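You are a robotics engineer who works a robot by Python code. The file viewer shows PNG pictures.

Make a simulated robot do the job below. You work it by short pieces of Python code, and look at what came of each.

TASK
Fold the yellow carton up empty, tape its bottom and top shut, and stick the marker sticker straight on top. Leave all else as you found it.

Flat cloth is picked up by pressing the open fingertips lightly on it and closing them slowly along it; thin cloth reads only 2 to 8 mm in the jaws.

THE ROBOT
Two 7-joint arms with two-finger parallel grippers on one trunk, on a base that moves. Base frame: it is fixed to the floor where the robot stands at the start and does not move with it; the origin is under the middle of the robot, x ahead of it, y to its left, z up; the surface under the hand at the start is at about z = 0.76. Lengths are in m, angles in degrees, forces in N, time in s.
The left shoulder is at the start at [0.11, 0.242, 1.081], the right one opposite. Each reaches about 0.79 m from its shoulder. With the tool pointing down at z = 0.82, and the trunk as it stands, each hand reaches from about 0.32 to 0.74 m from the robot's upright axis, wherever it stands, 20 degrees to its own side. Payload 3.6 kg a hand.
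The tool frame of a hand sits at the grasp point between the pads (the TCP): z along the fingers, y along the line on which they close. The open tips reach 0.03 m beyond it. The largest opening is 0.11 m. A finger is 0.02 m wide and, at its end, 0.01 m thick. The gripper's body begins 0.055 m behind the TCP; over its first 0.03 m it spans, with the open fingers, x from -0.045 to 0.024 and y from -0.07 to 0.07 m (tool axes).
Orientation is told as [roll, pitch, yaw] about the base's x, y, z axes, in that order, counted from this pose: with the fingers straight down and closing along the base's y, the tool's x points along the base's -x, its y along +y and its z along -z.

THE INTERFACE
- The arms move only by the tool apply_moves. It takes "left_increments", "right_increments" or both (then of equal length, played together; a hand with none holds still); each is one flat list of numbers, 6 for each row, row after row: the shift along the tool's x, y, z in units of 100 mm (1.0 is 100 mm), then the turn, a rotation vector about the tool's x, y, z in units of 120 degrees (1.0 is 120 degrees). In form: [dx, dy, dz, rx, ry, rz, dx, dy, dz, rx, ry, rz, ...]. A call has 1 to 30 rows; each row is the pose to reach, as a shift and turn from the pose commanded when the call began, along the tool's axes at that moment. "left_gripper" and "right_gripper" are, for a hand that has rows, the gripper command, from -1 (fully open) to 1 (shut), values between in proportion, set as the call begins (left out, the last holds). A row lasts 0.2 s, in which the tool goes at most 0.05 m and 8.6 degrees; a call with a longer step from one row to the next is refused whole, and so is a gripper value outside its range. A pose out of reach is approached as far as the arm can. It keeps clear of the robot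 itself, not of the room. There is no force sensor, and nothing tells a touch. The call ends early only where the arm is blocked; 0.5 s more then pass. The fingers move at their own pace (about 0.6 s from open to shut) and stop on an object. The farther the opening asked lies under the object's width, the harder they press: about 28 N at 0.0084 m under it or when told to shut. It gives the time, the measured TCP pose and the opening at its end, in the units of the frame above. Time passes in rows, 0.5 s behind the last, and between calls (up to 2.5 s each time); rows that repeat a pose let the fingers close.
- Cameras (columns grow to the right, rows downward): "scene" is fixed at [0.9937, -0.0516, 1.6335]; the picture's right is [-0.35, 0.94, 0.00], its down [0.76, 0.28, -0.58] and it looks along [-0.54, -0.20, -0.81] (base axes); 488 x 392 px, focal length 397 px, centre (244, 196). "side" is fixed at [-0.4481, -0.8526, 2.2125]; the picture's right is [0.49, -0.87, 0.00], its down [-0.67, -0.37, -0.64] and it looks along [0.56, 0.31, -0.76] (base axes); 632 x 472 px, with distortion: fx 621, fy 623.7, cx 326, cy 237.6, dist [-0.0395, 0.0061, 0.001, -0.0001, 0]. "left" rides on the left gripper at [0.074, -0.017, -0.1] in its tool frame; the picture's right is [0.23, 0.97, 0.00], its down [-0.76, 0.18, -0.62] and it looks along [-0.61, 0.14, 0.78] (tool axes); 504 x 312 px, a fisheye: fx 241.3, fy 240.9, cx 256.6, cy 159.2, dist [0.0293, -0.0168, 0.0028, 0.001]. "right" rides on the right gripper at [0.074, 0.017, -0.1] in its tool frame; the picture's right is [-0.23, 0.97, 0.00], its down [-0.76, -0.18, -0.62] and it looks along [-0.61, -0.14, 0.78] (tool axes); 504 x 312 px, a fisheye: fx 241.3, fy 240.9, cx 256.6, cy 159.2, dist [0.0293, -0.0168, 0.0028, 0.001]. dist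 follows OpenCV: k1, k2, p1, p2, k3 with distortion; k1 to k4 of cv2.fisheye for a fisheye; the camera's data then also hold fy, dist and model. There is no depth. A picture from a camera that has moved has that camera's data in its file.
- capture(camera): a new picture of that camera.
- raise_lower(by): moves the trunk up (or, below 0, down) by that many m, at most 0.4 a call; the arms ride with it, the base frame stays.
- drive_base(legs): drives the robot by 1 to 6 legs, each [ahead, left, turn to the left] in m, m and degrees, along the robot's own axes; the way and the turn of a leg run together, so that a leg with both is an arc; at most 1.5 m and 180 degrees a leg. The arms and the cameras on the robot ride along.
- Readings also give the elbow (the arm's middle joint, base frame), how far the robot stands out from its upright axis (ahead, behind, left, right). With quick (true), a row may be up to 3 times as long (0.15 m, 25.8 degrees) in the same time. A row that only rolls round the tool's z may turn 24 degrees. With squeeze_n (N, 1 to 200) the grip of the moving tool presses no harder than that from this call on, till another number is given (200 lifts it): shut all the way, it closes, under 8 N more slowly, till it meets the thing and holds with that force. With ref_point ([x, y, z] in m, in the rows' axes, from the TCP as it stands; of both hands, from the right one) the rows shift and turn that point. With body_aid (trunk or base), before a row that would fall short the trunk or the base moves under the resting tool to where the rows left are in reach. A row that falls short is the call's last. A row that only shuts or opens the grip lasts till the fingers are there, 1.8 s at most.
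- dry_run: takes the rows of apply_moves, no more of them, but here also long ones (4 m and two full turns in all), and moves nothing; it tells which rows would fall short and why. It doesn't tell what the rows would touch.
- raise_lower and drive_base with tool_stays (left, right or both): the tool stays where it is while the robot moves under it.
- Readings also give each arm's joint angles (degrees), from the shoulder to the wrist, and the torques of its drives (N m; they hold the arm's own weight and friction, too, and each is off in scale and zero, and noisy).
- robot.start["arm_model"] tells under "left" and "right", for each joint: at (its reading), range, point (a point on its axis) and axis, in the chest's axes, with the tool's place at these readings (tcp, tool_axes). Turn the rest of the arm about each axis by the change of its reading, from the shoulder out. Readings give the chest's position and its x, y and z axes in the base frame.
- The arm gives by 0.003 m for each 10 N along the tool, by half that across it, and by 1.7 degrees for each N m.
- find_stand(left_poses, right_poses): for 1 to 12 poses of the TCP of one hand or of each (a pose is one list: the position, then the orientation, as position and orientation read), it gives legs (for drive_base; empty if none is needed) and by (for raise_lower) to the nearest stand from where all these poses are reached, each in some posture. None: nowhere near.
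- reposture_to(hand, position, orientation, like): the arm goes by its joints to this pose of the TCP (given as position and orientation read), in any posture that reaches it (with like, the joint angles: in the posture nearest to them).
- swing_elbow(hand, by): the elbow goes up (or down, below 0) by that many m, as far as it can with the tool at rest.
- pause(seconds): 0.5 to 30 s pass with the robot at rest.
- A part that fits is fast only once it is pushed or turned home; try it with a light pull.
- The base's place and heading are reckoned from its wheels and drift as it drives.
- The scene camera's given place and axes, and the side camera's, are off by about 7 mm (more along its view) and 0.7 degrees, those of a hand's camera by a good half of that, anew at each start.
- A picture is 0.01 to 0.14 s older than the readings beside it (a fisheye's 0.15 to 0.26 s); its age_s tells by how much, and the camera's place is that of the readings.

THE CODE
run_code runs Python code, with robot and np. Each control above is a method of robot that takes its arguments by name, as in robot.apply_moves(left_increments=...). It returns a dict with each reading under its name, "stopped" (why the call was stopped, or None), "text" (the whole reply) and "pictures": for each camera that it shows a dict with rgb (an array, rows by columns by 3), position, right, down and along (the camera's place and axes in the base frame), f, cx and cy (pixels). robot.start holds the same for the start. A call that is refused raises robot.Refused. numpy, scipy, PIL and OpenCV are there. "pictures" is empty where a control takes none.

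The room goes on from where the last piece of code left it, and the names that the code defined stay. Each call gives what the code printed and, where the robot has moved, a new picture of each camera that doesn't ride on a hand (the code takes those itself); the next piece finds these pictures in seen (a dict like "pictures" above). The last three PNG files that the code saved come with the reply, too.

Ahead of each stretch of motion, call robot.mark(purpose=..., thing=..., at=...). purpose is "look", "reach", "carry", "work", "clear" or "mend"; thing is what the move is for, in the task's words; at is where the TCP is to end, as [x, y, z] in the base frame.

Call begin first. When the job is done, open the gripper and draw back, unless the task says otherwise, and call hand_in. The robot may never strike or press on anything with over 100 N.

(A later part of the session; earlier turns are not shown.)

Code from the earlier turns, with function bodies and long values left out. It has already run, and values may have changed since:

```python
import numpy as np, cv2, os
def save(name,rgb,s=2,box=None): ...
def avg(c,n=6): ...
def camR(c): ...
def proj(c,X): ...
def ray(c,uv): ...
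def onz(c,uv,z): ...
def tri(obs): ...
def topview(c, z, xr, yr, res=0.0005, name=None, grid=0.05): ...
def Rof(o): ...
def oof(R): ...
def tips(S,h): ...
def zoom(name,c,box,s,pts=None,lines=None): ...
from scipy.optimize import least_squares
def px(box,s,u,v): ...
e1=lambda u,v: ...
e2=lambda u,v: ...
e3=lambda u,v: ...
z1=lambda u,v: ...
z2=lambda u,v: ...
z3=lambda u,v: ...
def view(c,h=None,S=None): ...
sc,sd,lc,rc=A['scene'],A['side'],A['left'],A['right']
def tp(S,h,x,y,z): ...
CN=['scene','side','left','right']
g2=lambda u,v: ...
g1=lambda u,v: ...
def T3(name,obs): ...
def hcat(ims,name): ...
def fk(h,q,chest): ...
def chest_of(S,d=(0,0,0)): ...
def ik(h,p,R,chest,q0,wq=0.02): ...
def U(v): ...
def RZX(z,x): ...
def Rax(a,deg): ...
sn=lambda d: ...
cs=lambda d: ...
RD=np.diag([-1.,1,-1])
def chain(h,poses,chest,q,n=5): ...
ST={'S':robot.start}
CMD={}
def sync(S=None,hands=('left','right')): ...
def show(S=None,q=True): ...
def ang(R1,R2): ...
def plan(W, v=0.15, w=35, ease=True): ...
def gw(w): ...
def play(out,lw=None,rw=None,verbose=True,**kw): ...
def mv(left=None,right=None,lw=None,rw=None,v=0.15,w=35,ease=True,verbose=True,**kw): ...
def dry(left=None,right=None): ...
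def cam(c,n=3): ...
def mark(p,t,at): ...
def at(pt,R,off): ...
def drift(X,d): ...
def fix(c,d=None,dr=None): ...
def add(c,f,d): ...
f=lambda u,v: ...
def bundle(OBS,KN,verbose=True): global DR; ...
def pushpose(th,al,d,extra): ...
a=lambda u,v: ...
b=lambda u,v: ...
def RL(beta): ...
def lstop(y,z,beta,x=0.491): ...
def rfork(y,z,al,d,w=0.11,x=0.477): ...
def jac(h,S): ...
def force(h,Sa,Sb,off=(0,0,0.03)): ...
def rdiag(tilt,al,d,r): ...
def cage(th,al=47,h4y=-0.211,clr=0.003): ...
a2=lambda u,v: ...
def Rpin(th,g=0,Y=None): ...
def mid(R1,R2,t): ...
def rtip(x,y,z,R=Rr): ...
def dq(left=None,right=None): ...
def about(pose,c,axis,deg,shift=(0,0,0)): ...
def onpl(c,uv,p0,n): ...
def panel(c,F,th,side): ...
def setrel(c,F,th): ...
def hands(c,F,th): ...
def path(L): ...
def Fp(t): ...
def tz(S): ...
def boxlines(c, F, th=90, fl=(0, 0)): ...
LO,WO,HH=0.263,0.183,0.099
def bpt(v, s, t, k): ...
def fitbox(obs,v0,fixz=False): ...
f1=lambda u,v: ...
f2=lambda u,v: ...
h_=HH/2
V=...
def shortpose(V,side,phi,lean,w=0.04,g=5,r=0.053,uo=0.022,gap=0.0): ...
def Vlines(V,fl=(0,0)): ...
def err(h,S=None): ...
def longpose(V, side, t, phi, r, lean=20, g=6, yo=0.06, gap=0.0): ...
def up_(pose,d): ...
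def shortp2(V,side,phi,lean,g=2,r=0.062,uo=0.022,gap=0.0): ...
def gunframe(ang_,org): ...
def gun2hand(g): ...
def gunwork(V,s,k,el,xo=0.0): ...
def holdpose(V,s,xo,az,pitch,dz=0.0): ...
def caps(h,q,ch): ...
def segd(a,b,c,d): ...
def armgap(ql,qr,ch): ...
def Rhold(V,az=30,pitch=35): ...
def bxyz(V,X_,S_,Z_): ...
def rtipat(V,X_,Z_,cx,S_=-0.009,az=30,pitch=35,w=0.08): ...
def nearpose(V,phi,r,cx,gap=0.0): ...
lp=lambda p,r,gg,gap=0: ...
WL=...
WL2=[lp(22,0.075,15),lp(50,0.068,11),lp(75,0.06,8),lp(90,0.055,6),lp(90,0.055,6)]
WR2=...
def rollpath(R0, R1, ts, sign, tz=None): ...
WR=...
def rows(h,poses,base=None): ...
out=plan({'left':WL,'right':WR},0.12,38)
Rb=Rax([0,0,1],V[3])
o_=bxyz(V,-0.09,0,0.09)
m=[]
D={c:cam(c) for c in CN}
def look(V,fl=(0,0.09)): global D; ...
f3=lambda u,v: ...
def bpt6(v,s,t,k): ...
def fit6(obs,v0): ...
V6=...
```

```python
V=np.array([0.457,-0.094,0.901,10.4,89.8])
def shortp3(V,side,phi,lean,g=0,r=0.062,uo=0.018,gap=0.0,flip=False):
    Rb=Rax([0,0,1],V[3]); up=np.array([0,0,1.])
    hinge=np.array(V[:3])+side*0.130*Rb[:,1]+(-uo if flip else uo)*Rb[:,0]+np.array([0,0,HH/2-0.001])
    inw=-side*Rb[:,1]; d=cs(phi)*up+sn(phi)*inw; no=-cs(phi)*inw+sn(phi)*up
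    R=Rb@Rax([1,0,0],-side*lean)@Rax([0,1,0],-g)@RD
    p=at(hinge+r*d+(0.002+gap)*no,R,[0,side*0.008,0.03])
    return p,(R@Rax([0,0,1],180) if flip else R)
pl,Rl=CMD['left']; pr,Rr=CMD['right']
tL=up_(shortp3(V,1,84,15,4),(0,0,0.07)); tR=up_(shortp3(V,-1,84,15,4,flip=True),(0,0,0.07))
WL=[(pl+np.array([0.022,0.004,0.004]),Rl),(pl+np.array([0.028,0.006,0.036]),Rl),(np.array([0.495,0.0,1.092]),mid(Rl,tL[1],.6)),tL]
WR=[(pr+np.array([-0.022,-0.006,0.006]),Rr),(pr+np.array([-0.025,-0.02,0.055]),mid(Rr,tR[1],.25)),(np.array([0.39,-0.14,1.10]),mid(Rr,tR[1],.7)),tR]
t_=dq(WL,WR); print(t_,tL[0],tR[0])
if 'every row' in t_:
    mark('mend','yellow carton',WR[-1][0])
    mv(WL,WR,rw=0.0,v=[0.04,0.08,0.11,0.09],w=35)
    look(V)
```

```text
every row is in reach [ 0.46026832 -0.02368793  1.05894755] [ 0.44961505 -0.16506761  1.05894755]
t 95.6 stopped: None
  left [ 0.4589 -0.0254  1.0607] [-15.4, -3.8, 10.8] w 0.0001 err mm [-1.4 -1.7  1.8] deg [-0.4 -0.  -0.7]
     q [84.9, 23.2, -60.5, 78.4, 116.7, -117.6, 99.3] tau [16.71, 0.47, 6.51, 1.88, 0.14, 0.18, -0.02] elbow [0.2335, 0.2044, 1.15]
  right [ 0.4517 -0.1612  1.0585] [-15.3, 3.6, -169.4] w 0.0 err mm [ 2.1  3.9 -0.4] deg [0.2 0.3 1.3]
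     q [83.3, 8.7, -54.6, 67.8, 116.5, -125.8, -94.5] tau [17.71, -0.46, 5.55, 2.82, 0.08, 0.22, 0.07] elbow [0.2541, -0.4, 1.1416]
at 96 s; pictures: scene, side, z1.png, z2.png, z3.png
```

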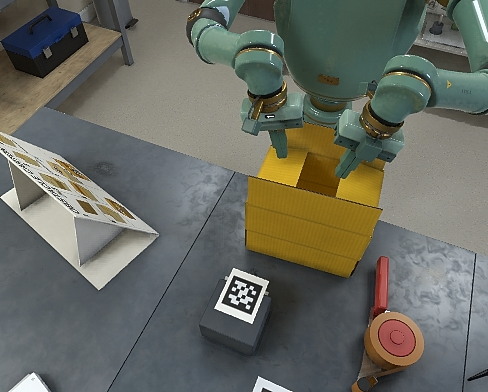

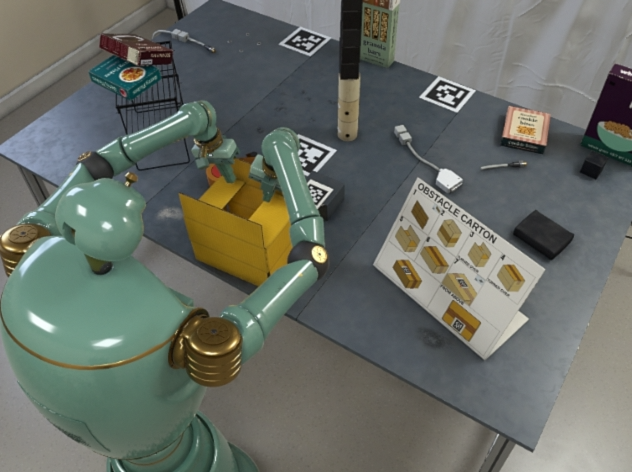

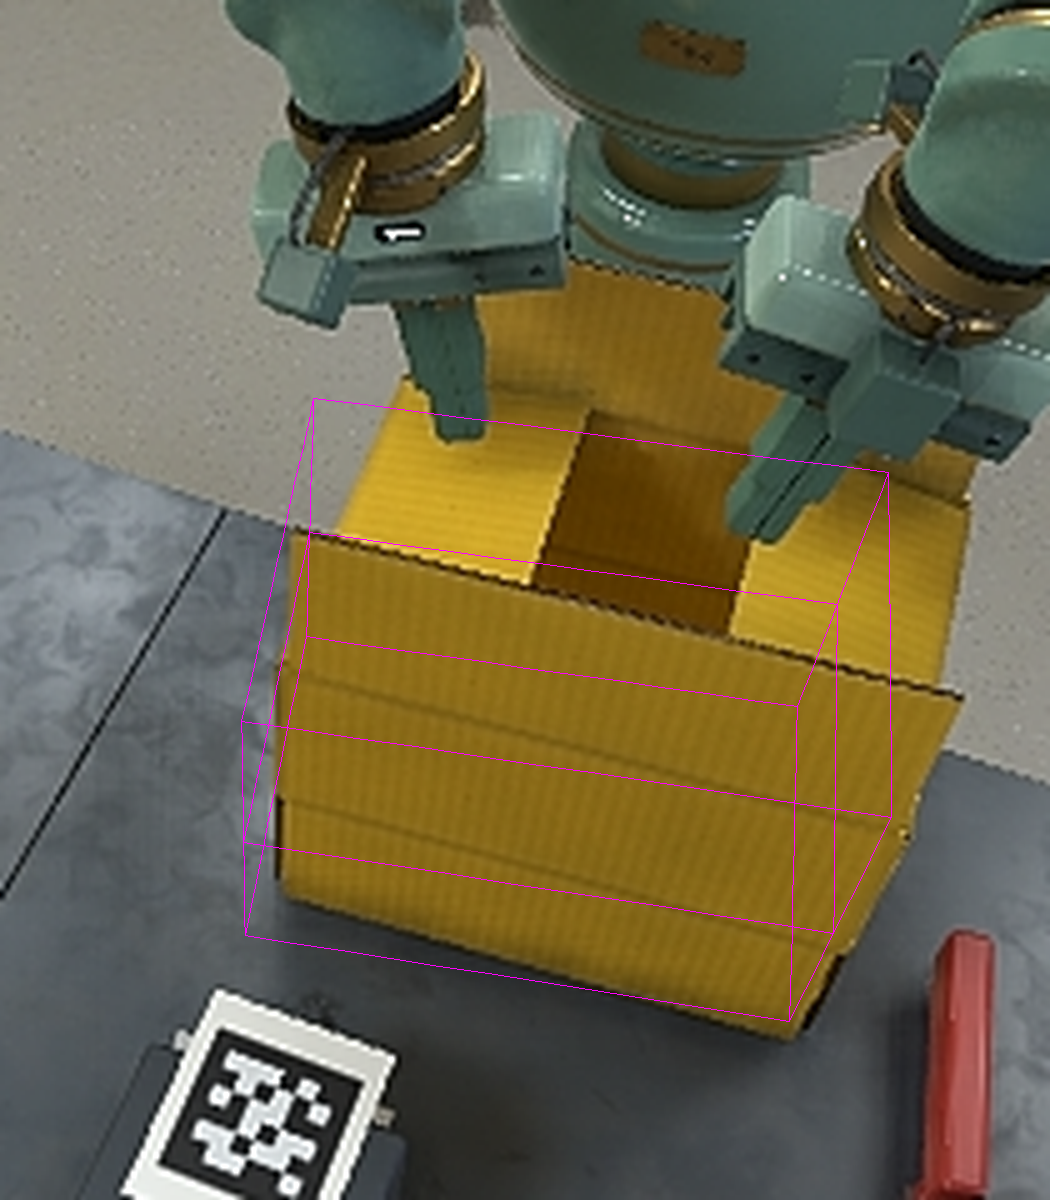

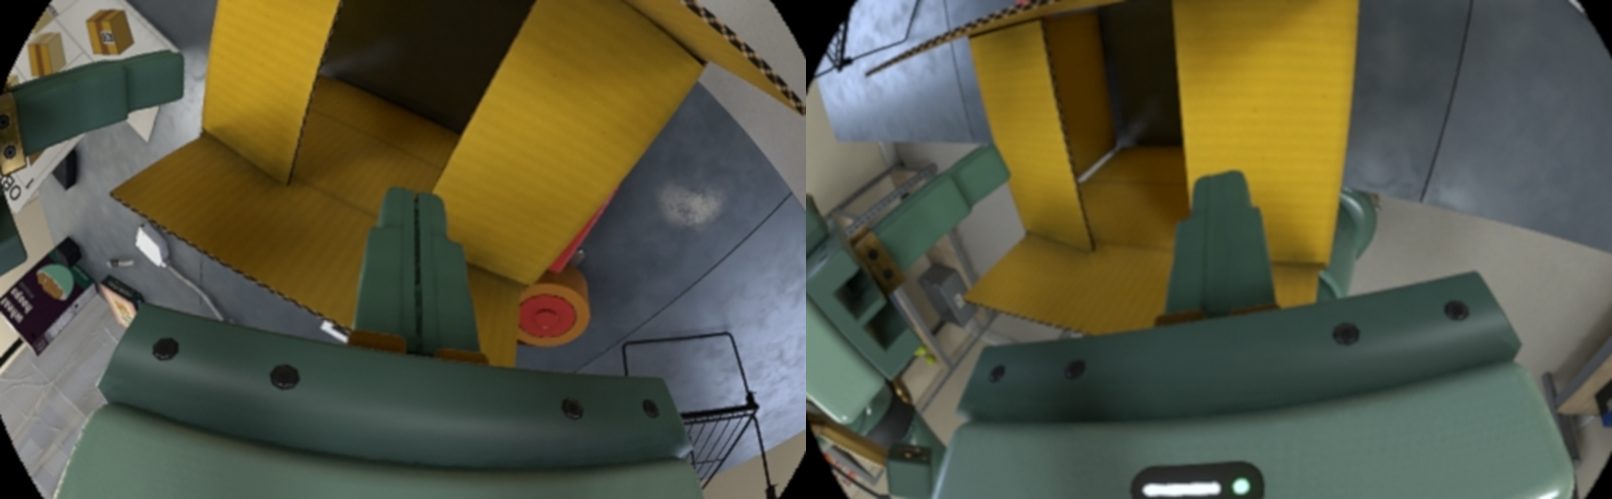

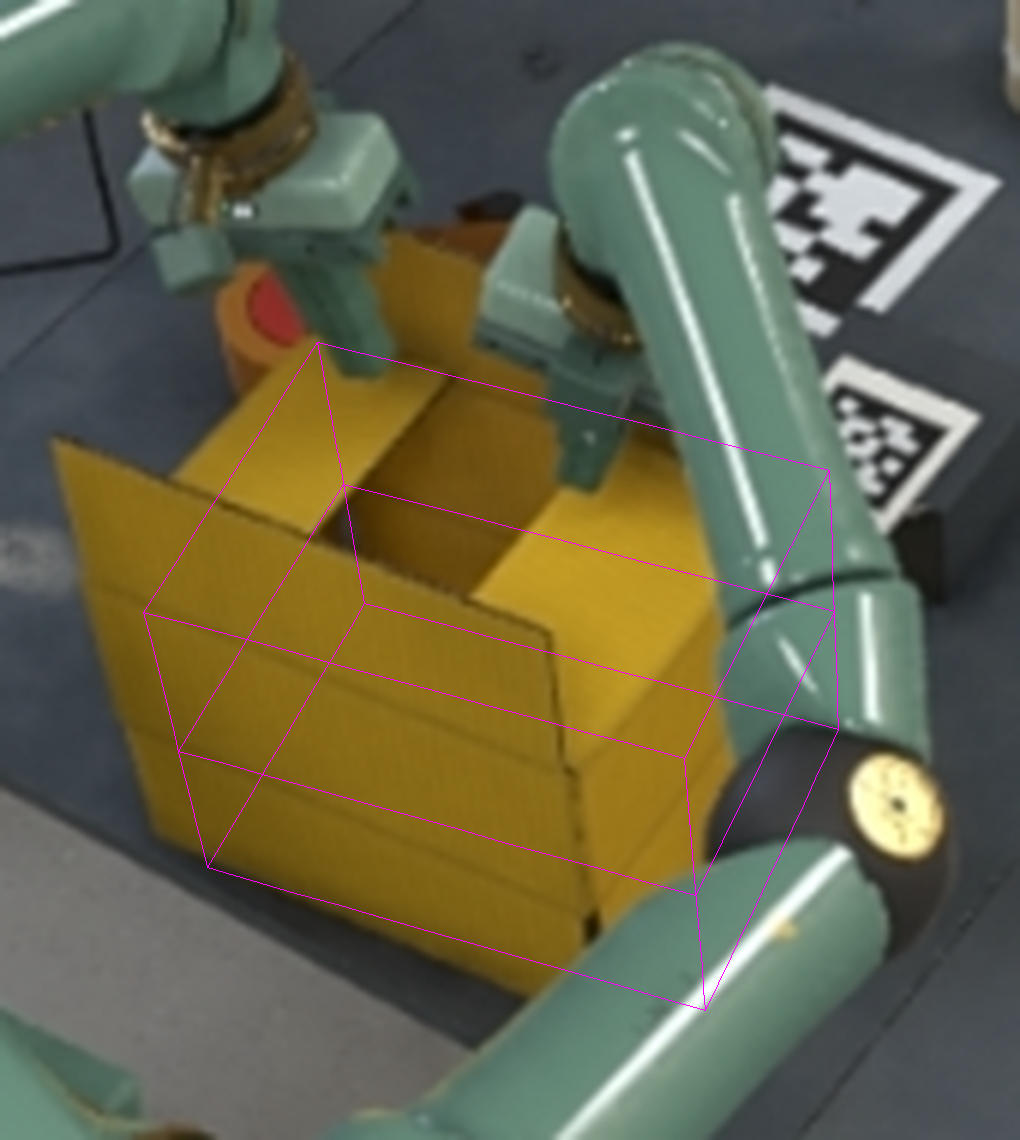

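```python
sync()
show()
```

```text
t 95.6 stopped: None
  left [ 0.4589 -0.0254  1.0607] [-15.4, -3.8, 10.8] w 0.0001 err mm [0. 0. 0.] deg [0. 0. 0.]
     q [84.9, 23.2, -60.5, 78.4, 116.7, -117.6, 99.3] tau [16.71, 0.47, 6.51, 1.88, 0.14, 0.18, -0.02] elbow [0.2335, 0.2044, 1.15]
  right [ 0.4517 -0.1612  1.0585] [-15.3, 3.6, -169.4] w 0.0 err mm [0. 0. 0.] deg [0. 0. 0.]
     q [83.3, 8.7, -54.6, 67.8, 116.5, -125.8, -94.5] tau [17.71, -0.46, 5.55, 2.82, 0.08, 0.22, 0.07] elbow [0.2541, -0.4, 1.1416]
at 96 s; pictures: none, as the robot has not moved
```

```python
obs=[(sc,f3(277,663),(-1,1,h_)),(sc,f3(910,838),(1,1,h_)),(sc,f3(275,795),(-1,1,-h_)),(sc,f3(848,955),(1,1,-h_)),(sc,f3(402,378),(-1,-1,h_)),(sc,f3(970,508),(1,-1,h_)),
(sd,f2(578,772),(-1,-1,h_)),(sd,f2(592,912),(-1,-1,-h_)),(sd,f2(88,580),(1,-1,h_)),(sd,f2(126,727),(1,-1,-h_))]
V=fitbox(obs,np.array([0.445,-0.07,0.901,2,90]),True)
look(V,(0.09,0.09))
```

```text
[ 4.45100e-01 -7.32000e-02  9.00900e-01  2.48800e+00  8.85033e+01] [-0.4  1.6 -0.1  0.2 -0.2 -0.1  0.3 -0.3  0.2 -1.5  0.2 -1.   0.4  1.
  0.9  0.6 -0.6 -0.8 -0.8 -2.  -0.2 -0. ]
at 96 s; pictures: z1.png, z2.png, z3.png
```

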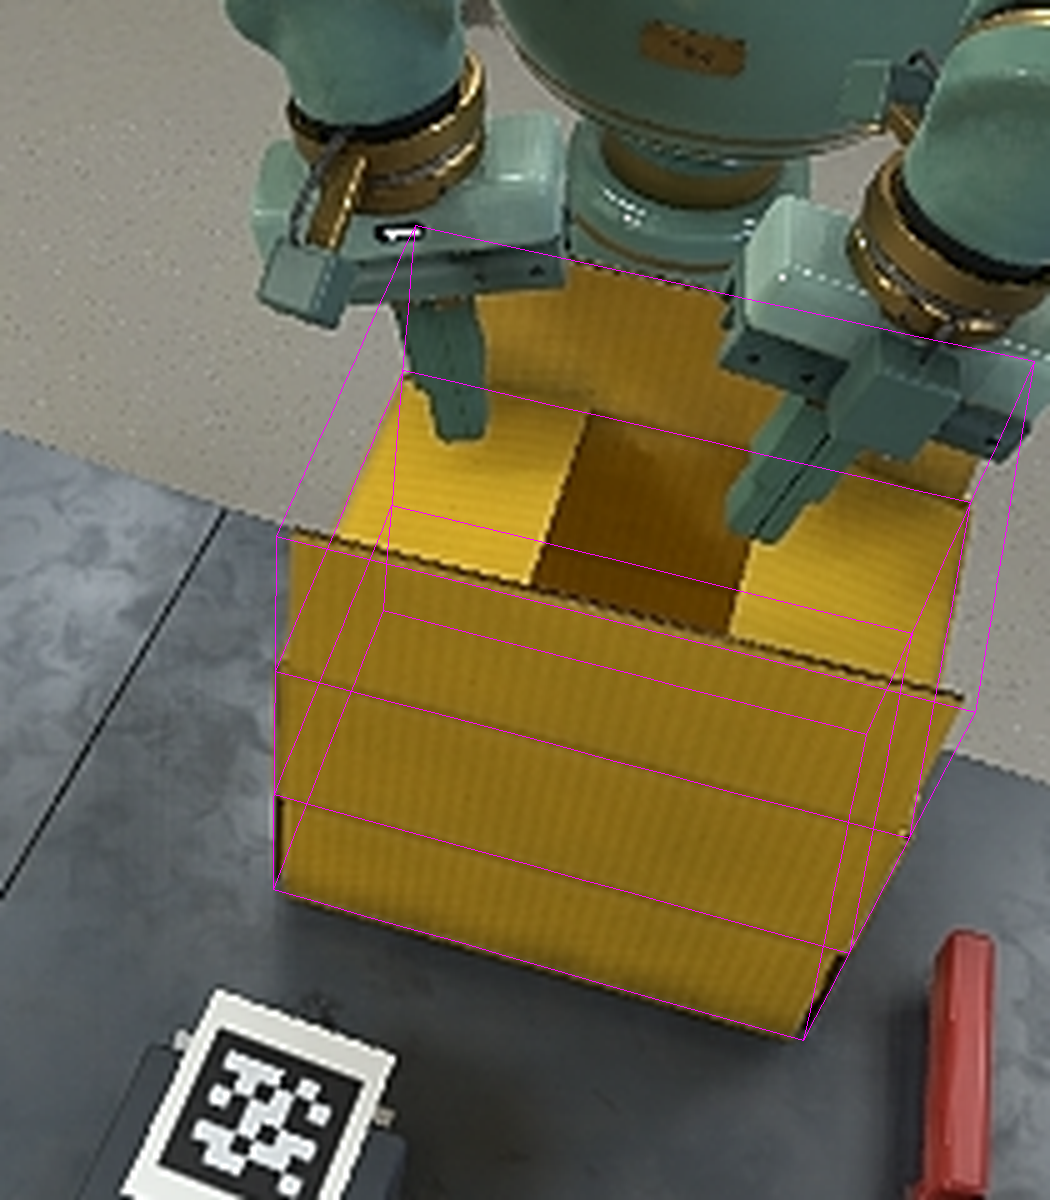

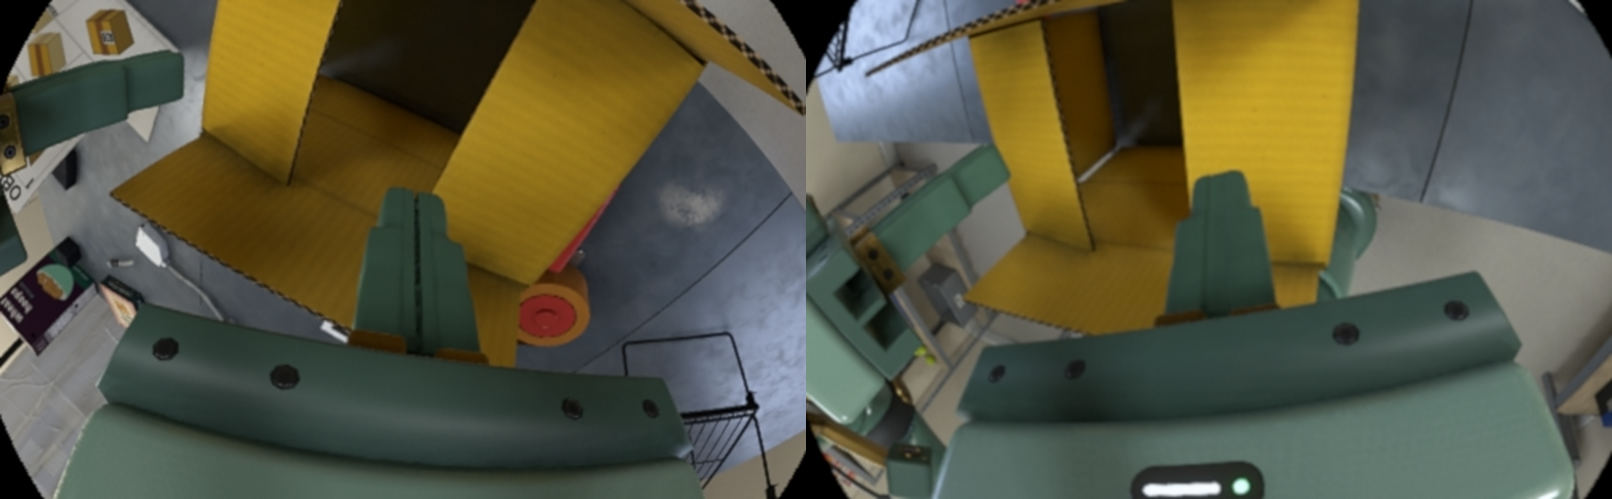

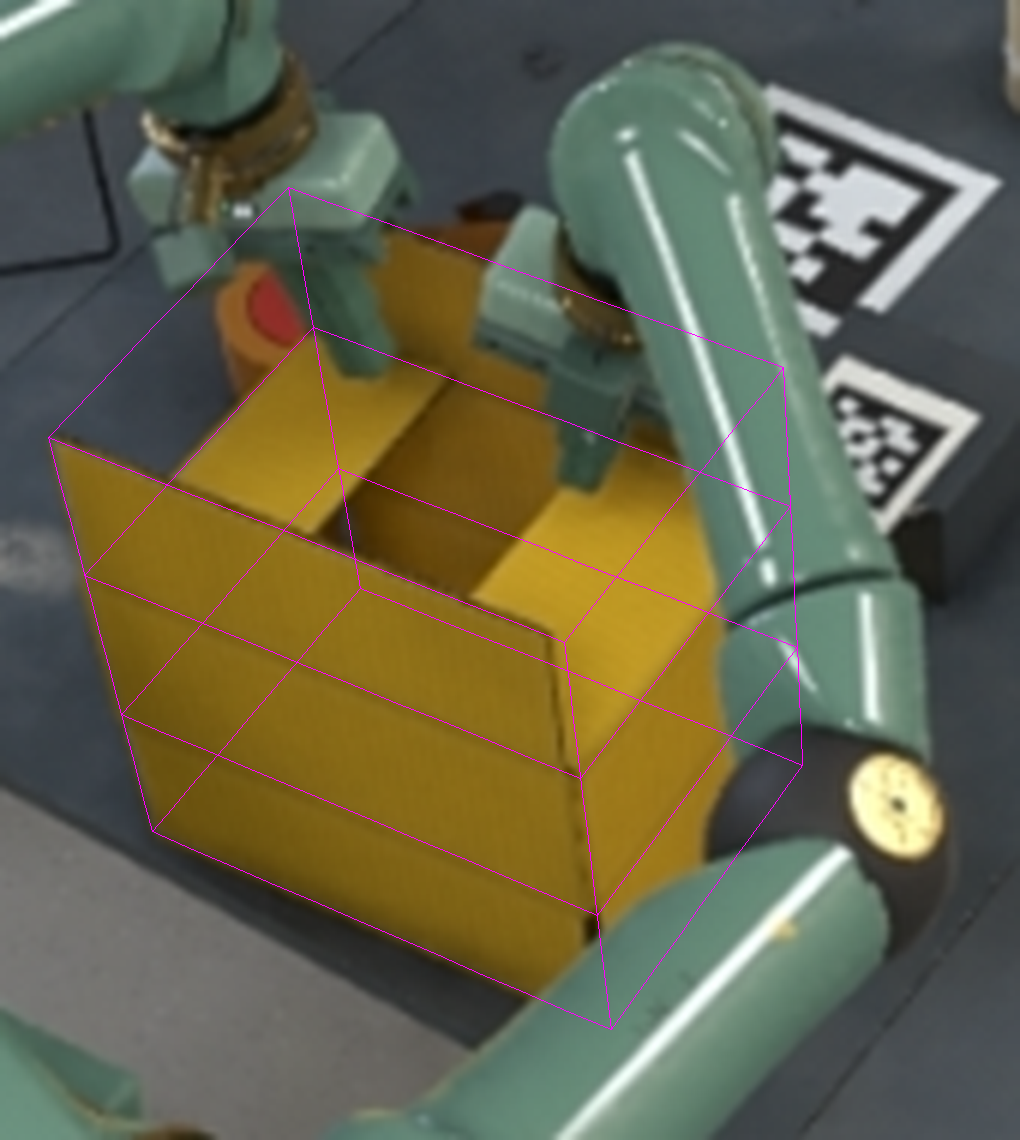

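```python
seq=[(70,14,0.012),(90,13,0),(120,8,0),(140,3,0),(157,-1,0),(171,-6,0)]
Vs=V.copy(); Vs[3]=V[3]-0.5
WL=[shortp3(Vs,1,p,l,gap=g_) for p,l,g_ in seq]; WR=[shortp3(Vs,-1,p,l,gap=g_,flip=True) for p,l,g_ in seq]
for a,b in zip(WL,WR): print(np.round(a[0],4),np.round(oof(a[1]),1),np.round(b[0],4),np.round(oof(b[1]),1))
V2=np.array([0.452,-0.11,V[2],-6,90])
print(dq(WL+[shortp3(V2,1,171,-6)],WR+[shortp3(V2,-1,171,-6,flip=True)]))
```

```text
[0.4604 0.0034 1.0148] [-14.   0.   2.] [ 0.4297 -0.1498  1.0148] [ -14.    0. -178.]
[ 0.4607 -0.0057  0.9825] [-13.   0.   2.] [ 0.4294 -0.1408  0.9825] [ -13.    0. -178.]
[ 0.4606 -0.0011  0.951 ] [-8.  0.  2.] [ 0.4296 -0.1454  0.951 ] [  -8.    0. -178.]
[0.4602 0.0096 0.9336] [-3.  0.  2.] [ 0.4299 -0.156   0.9336] [  -3.    0. -178.]
[0.4597 0.0228 0.923 ] [1. 0. 2.] [ 0.4304 -0.1692  0.923 ] [   1.    0. -178.]
[0.4593 0.0346 0.9175] [6. 0. 2.] [ 0.4308 -0.181   0.9175] [   6.    0. -178.]
every row is in reach
at 96 s; pictures: scene, side
```

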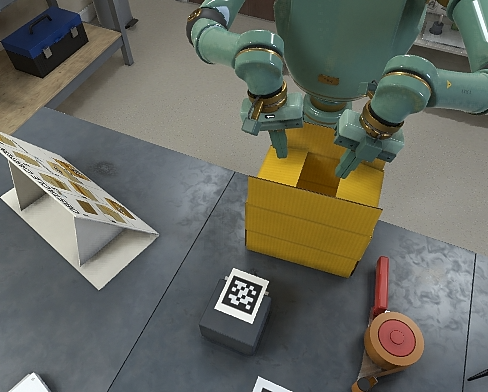

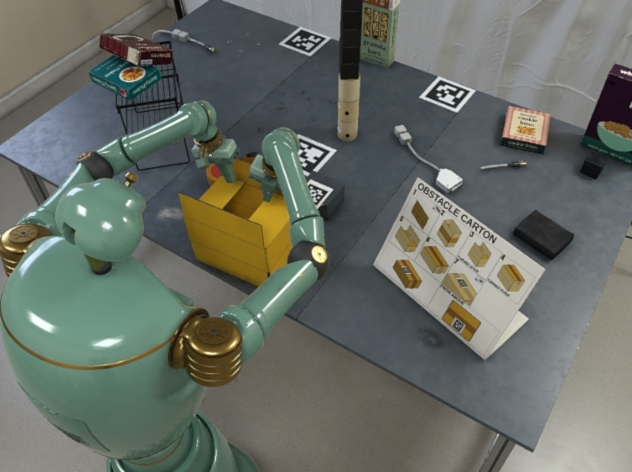

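```python
mark('work','short flaps of the carton',WL[-1][0])
S0=ST['S']
S=mv(WL,WR,v=[0.12,0.08,0.07,0.06,0.05,0.04],w=25)
print(force('left',S0,S),force('right',S0,S))
look(V,(0.09,0.09))
```

```text
t 98.6 stopped: None
  left [0.4588 0.0355 0.9166] [6.2, 0.2, 2.1] w 0.0001 err mm [-0.5  0.9 -0.9] deg [0.2 0.2 0.1]
     q [75.5, 19.8, -68.0, 67.0, 103.0, -122.0, 85.5] tau [15.31, 1.98, 5.0, 1.95, -0.53, -0.5, 0.09] elbow [0.2271, 0.188, 1.0984]
  right [ 0.43   -0.1807  0.9173] [5.8, 0.1, -178.4] w 0.0 err mm [-0.8  0.3 -0.2] deg [ 0.2 -0.1 -0.4]
     q [74.0, 5.3, -67.4, 65.0, 101.1, -126.6, -83.8] tau [16.07, -0.12, 4.84, 2.23, -0.31, -0.48, 0.0] elbow [0.2353, -0.3763, 1.087]
[ 0.   3.5 -2.3] [-0.7 -3.5 -1.3]
at 99 s; pictures: scene, side, z1.png, z2.png, z3.png
```

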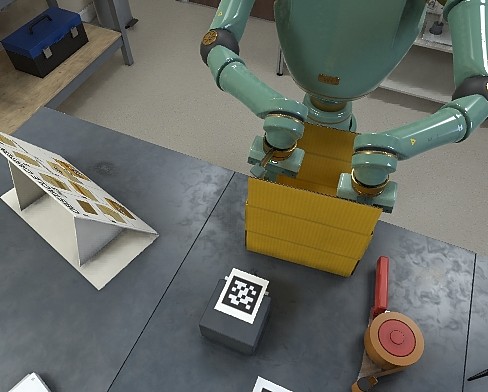

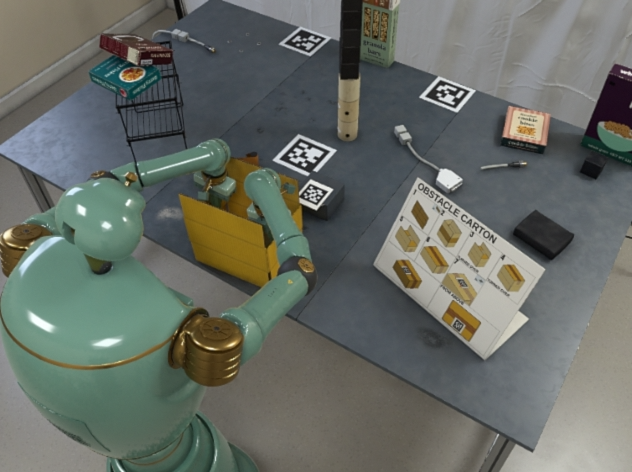

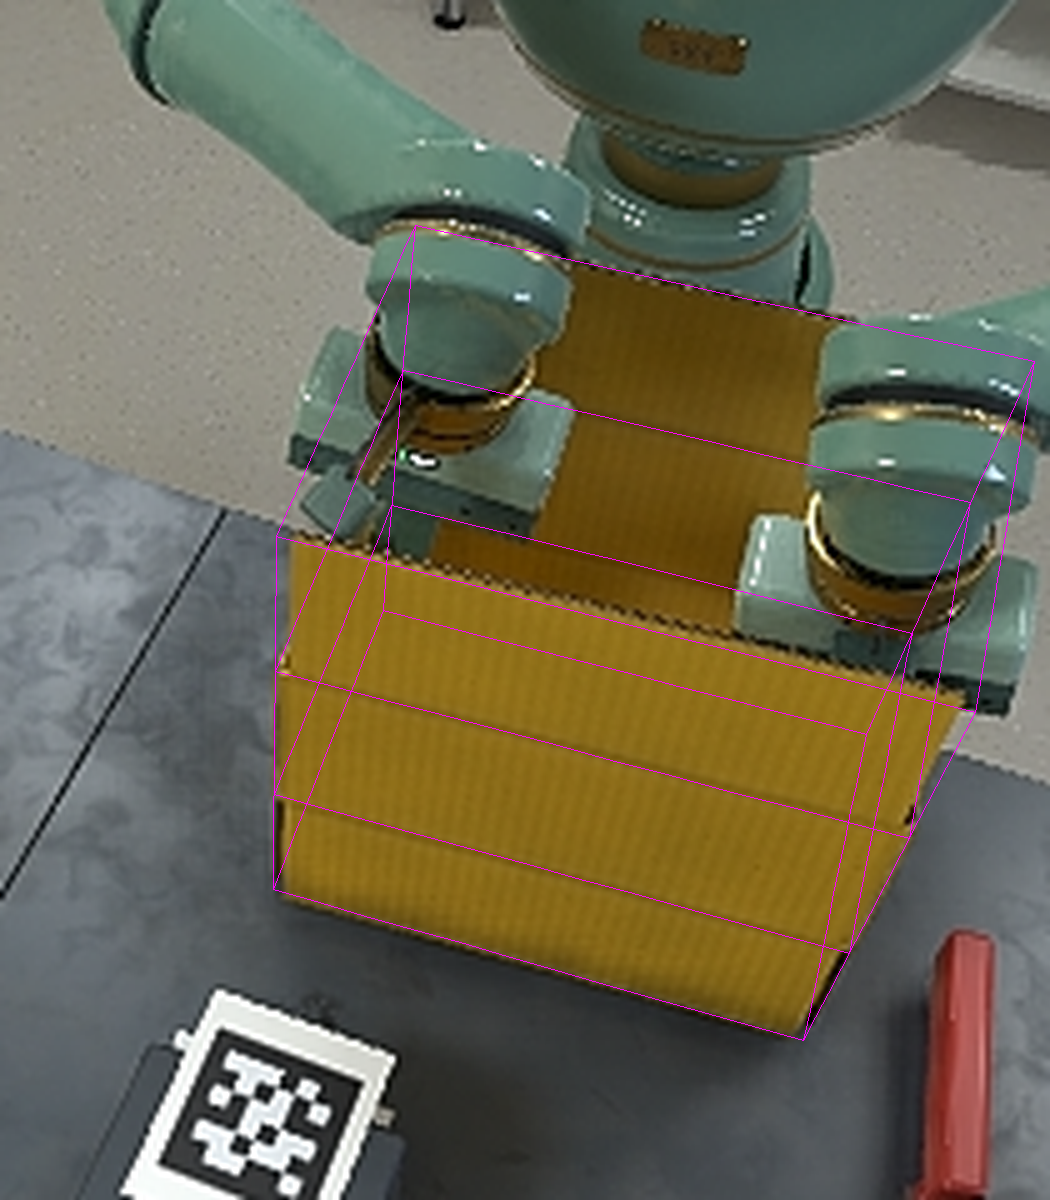

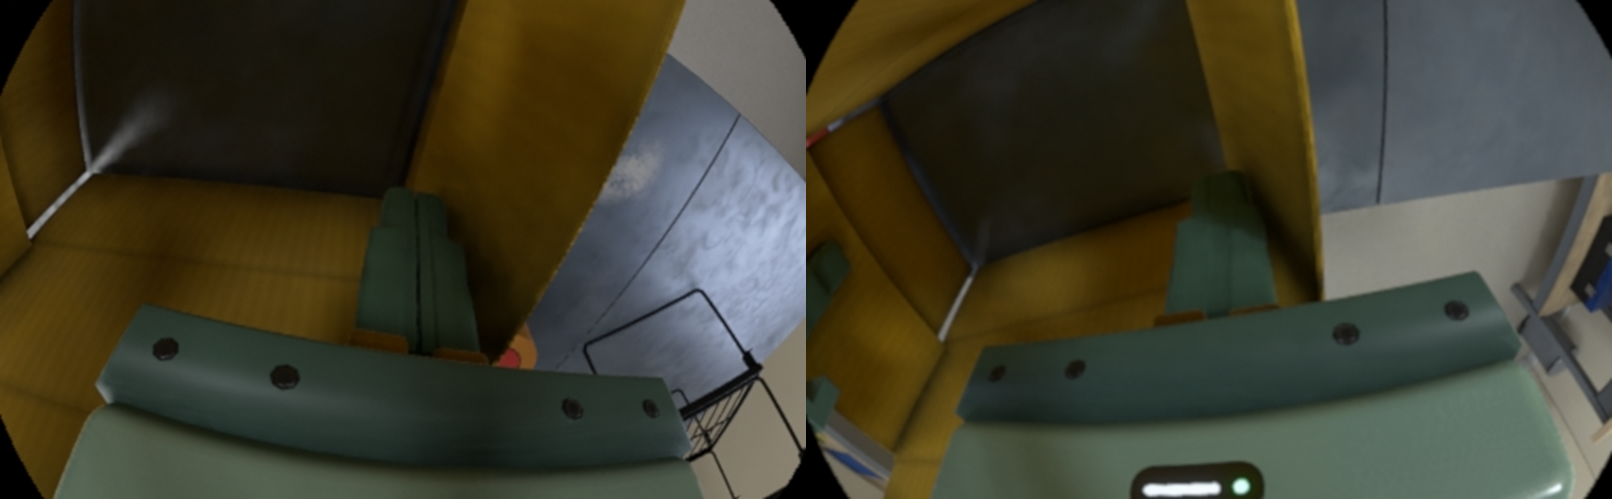

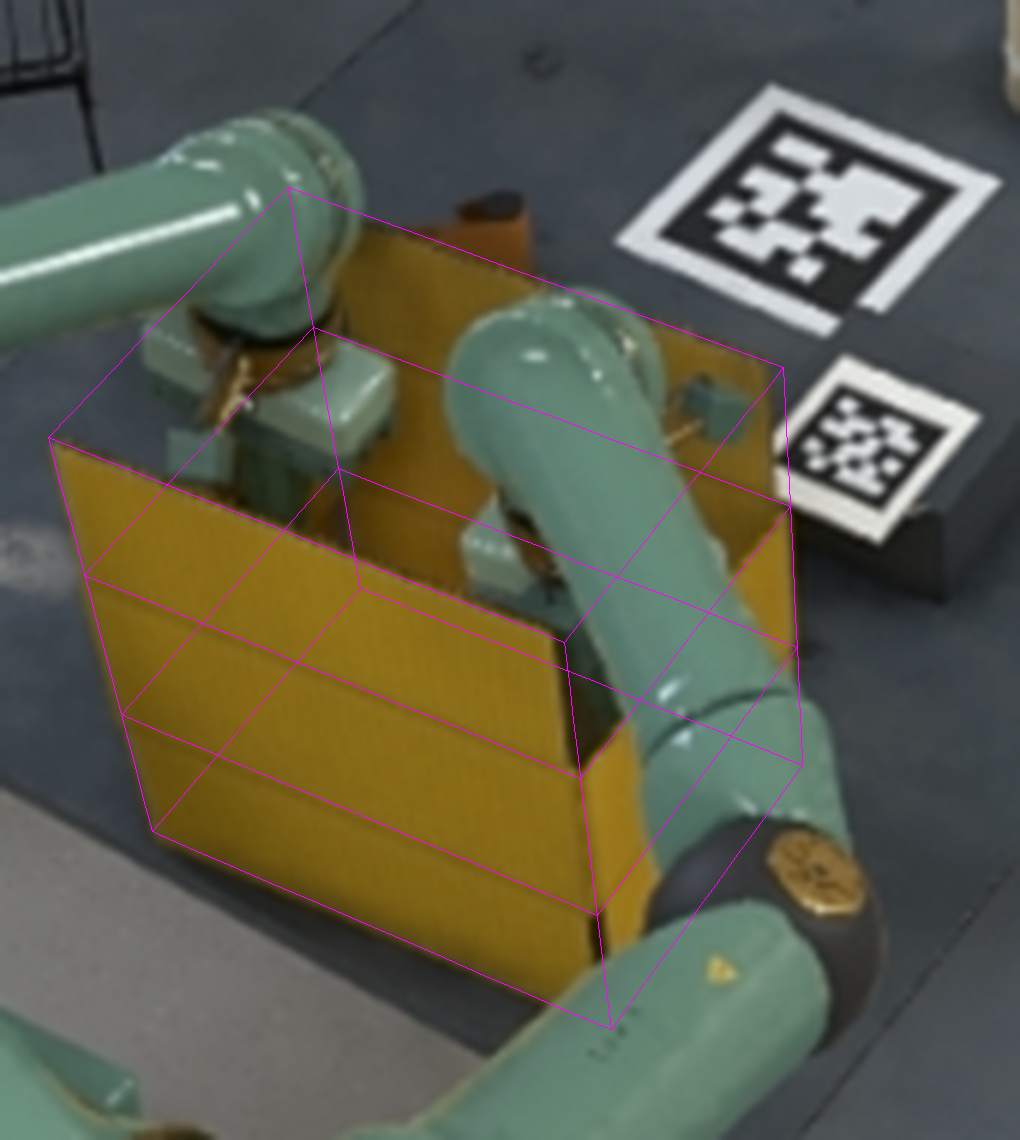

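```python
V2=np.array([0.453,-0.108,V[2],-5.5,90])
Vm=(Vs+V2)/2
WL=[shortp3(v_,1,174,-7) for v_ in (Vs,Vm,V2)]; WR=[shortp3(v_,-1,174,-7,flip=True) for v_ in (Vs,Vm,V2)]
mark('carry','carton',WL[-1][0])
S=mv(WL,WR,v=[0.02,0.04,0.04],w=12)
print(force('left',S0,S),force('right',S0,S))
look(V2,(0.09,0.09))
```

```text
t 100.7 stopped: None
  left [ 4.801e-01 -8.000e-04  9.145e-01] [6.7, 0.5, -5.3] w 0.0001 err mm [-1.4 -0.5 -2.3] deg [-0.3  0.5  0.2]
     q [77.4, 10.8, -67.7, 54.8, 98.4, -119.4, 73.8] tau [17.17, 1.73, 4.84, 2.3, -0.63, -0.5, 0.0] elbow [0.2419, 0.1385, 1.1032]
  right [ 0.425  -0.2147  0.9155] [7.0, 0.0, 174.3] w 0.0 err mm [ 0.5  1.  -1.3] deg [-0.  -0.  -0.2]
     q [73.8, 11.1, -68.6, 70.8, 104.9, -128.7, -74.7] tau [15.94, 0.63, 5.42, 2.1, -0.34, -0.45, 0.0] elbow [0.2346, -0.4072, 1.085]
[0.4 3.4 0. ] [-0.2 -3.4 -0.9]
at 101 s; pictures: scene, side, z1.png, z2.png, z3.png
```

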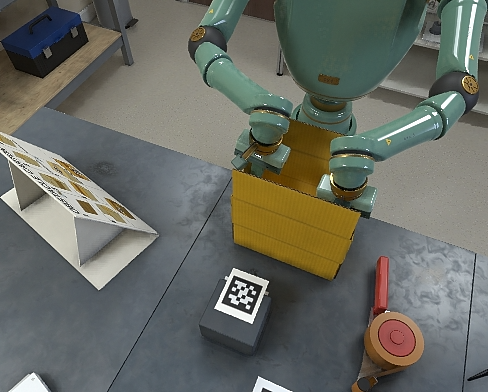

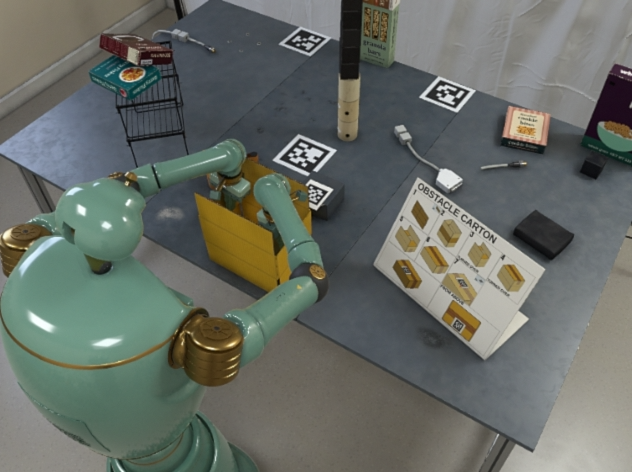

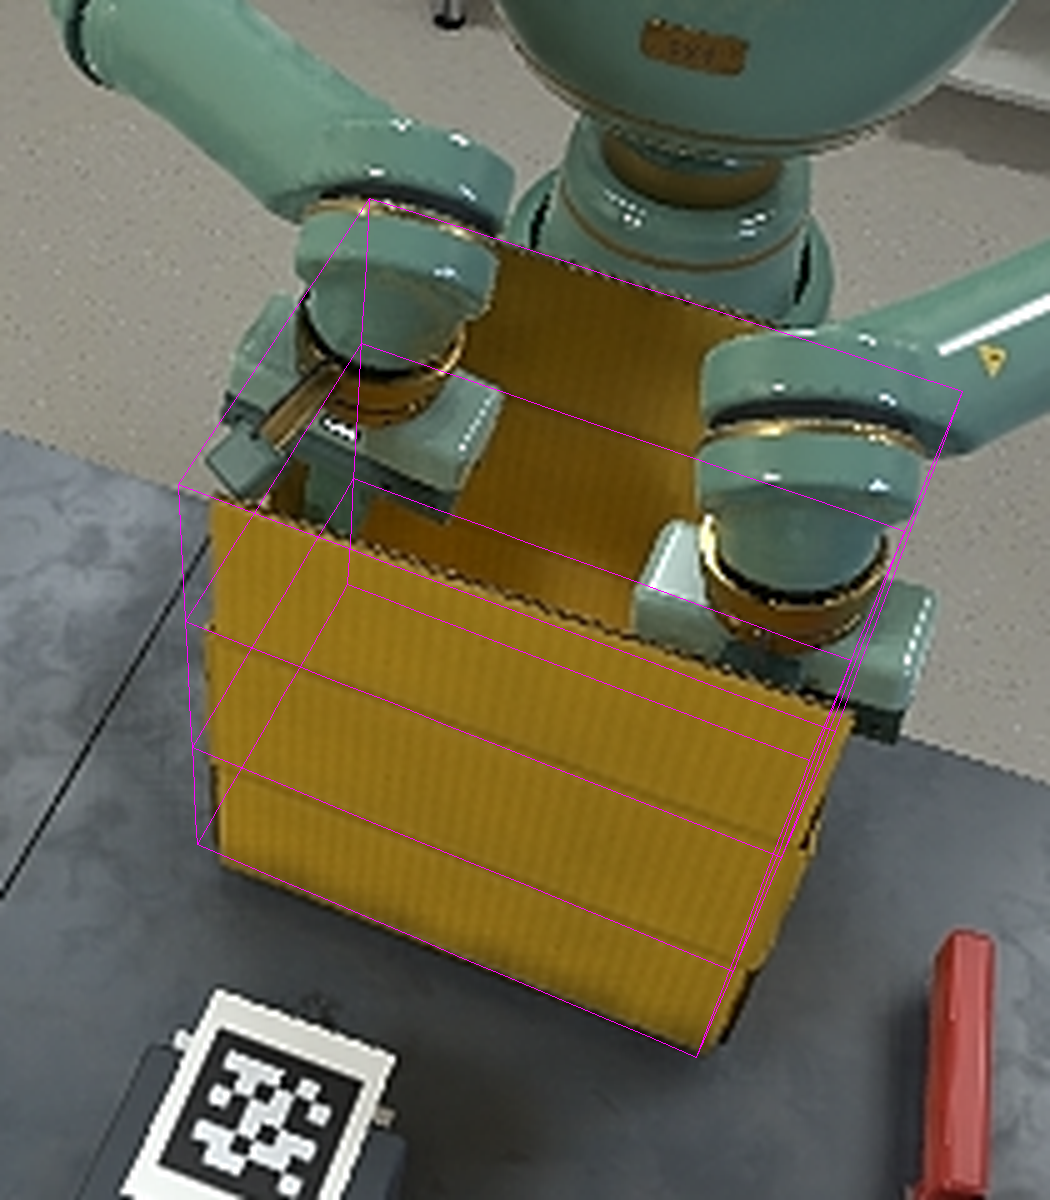

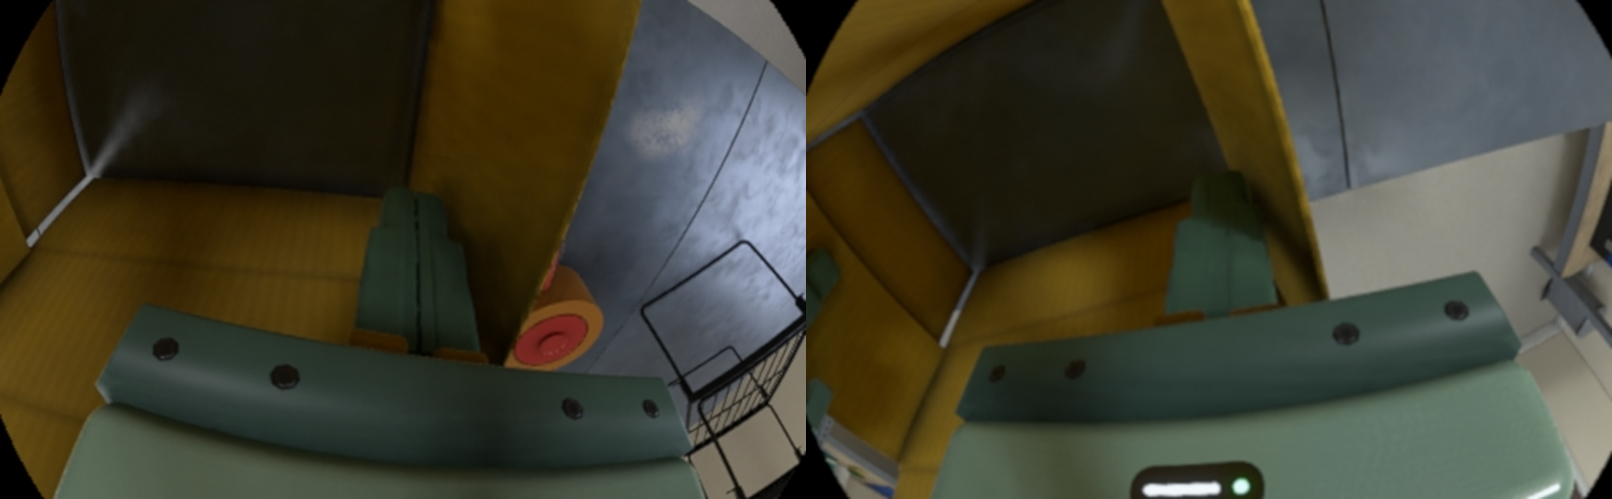

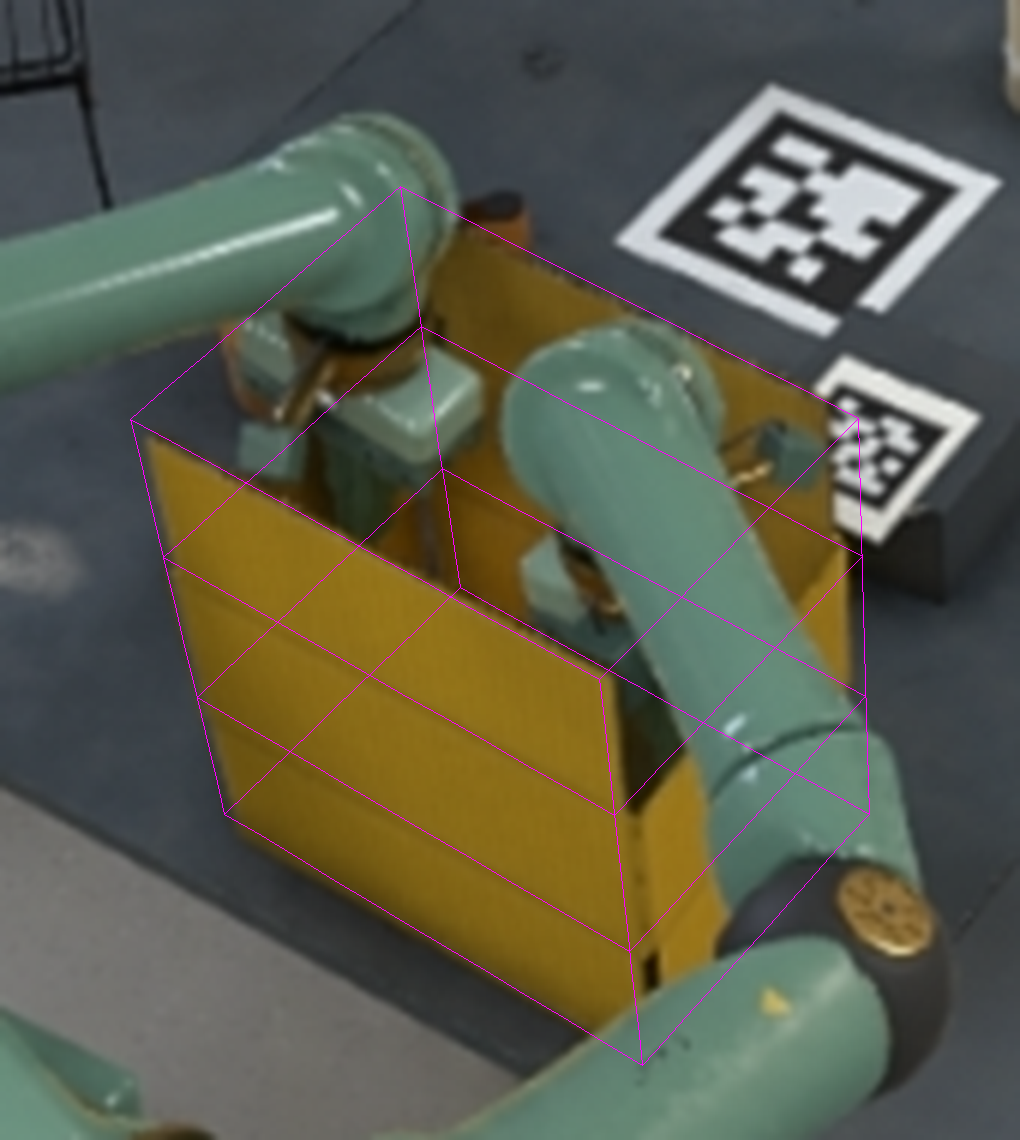

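```python
obs=[(sc,f3(205,628),(-1,1,h_)),(sc,f3(808,850),(1,1,h_)),(sc,f3(213,765),(-1,1,-h_)),(sc,f3(755,968),(1,1,-h_)),
(sd,f2(630,812),(-1,-1,h_)),(sd,f2(648,955),(-1,-1,-h_)),(sd,f2(180,572),(1,-1,h_)),(sd,f2(212,715),(1,-1,-h_)),(sd,f2(842,540),(-1,1,h_))]
V3=fitbox(obs,V2,True)
zoom('z1.png',fix(D['scene']),(190,70,400,310),5,None,Vlines(V3,(.09,.09)))
zoom('z3.png',fix(D['side']),(170,120,340,310),6,None,Vlines(V3,(.09,.09)))
```

```text
[ 0.4518 -0.1078  0.901  -3.863  94.4621] [-0.2  1.   0.4  1.1 -0.8 -1.3  0.8  0.3  1.1  1.4  0.4  0.3 -1.2  0.
 -1.1 -0.6  0.8  0.8  0.2  0.1]
at 101 s; pictures: z1.png, z3.png
```

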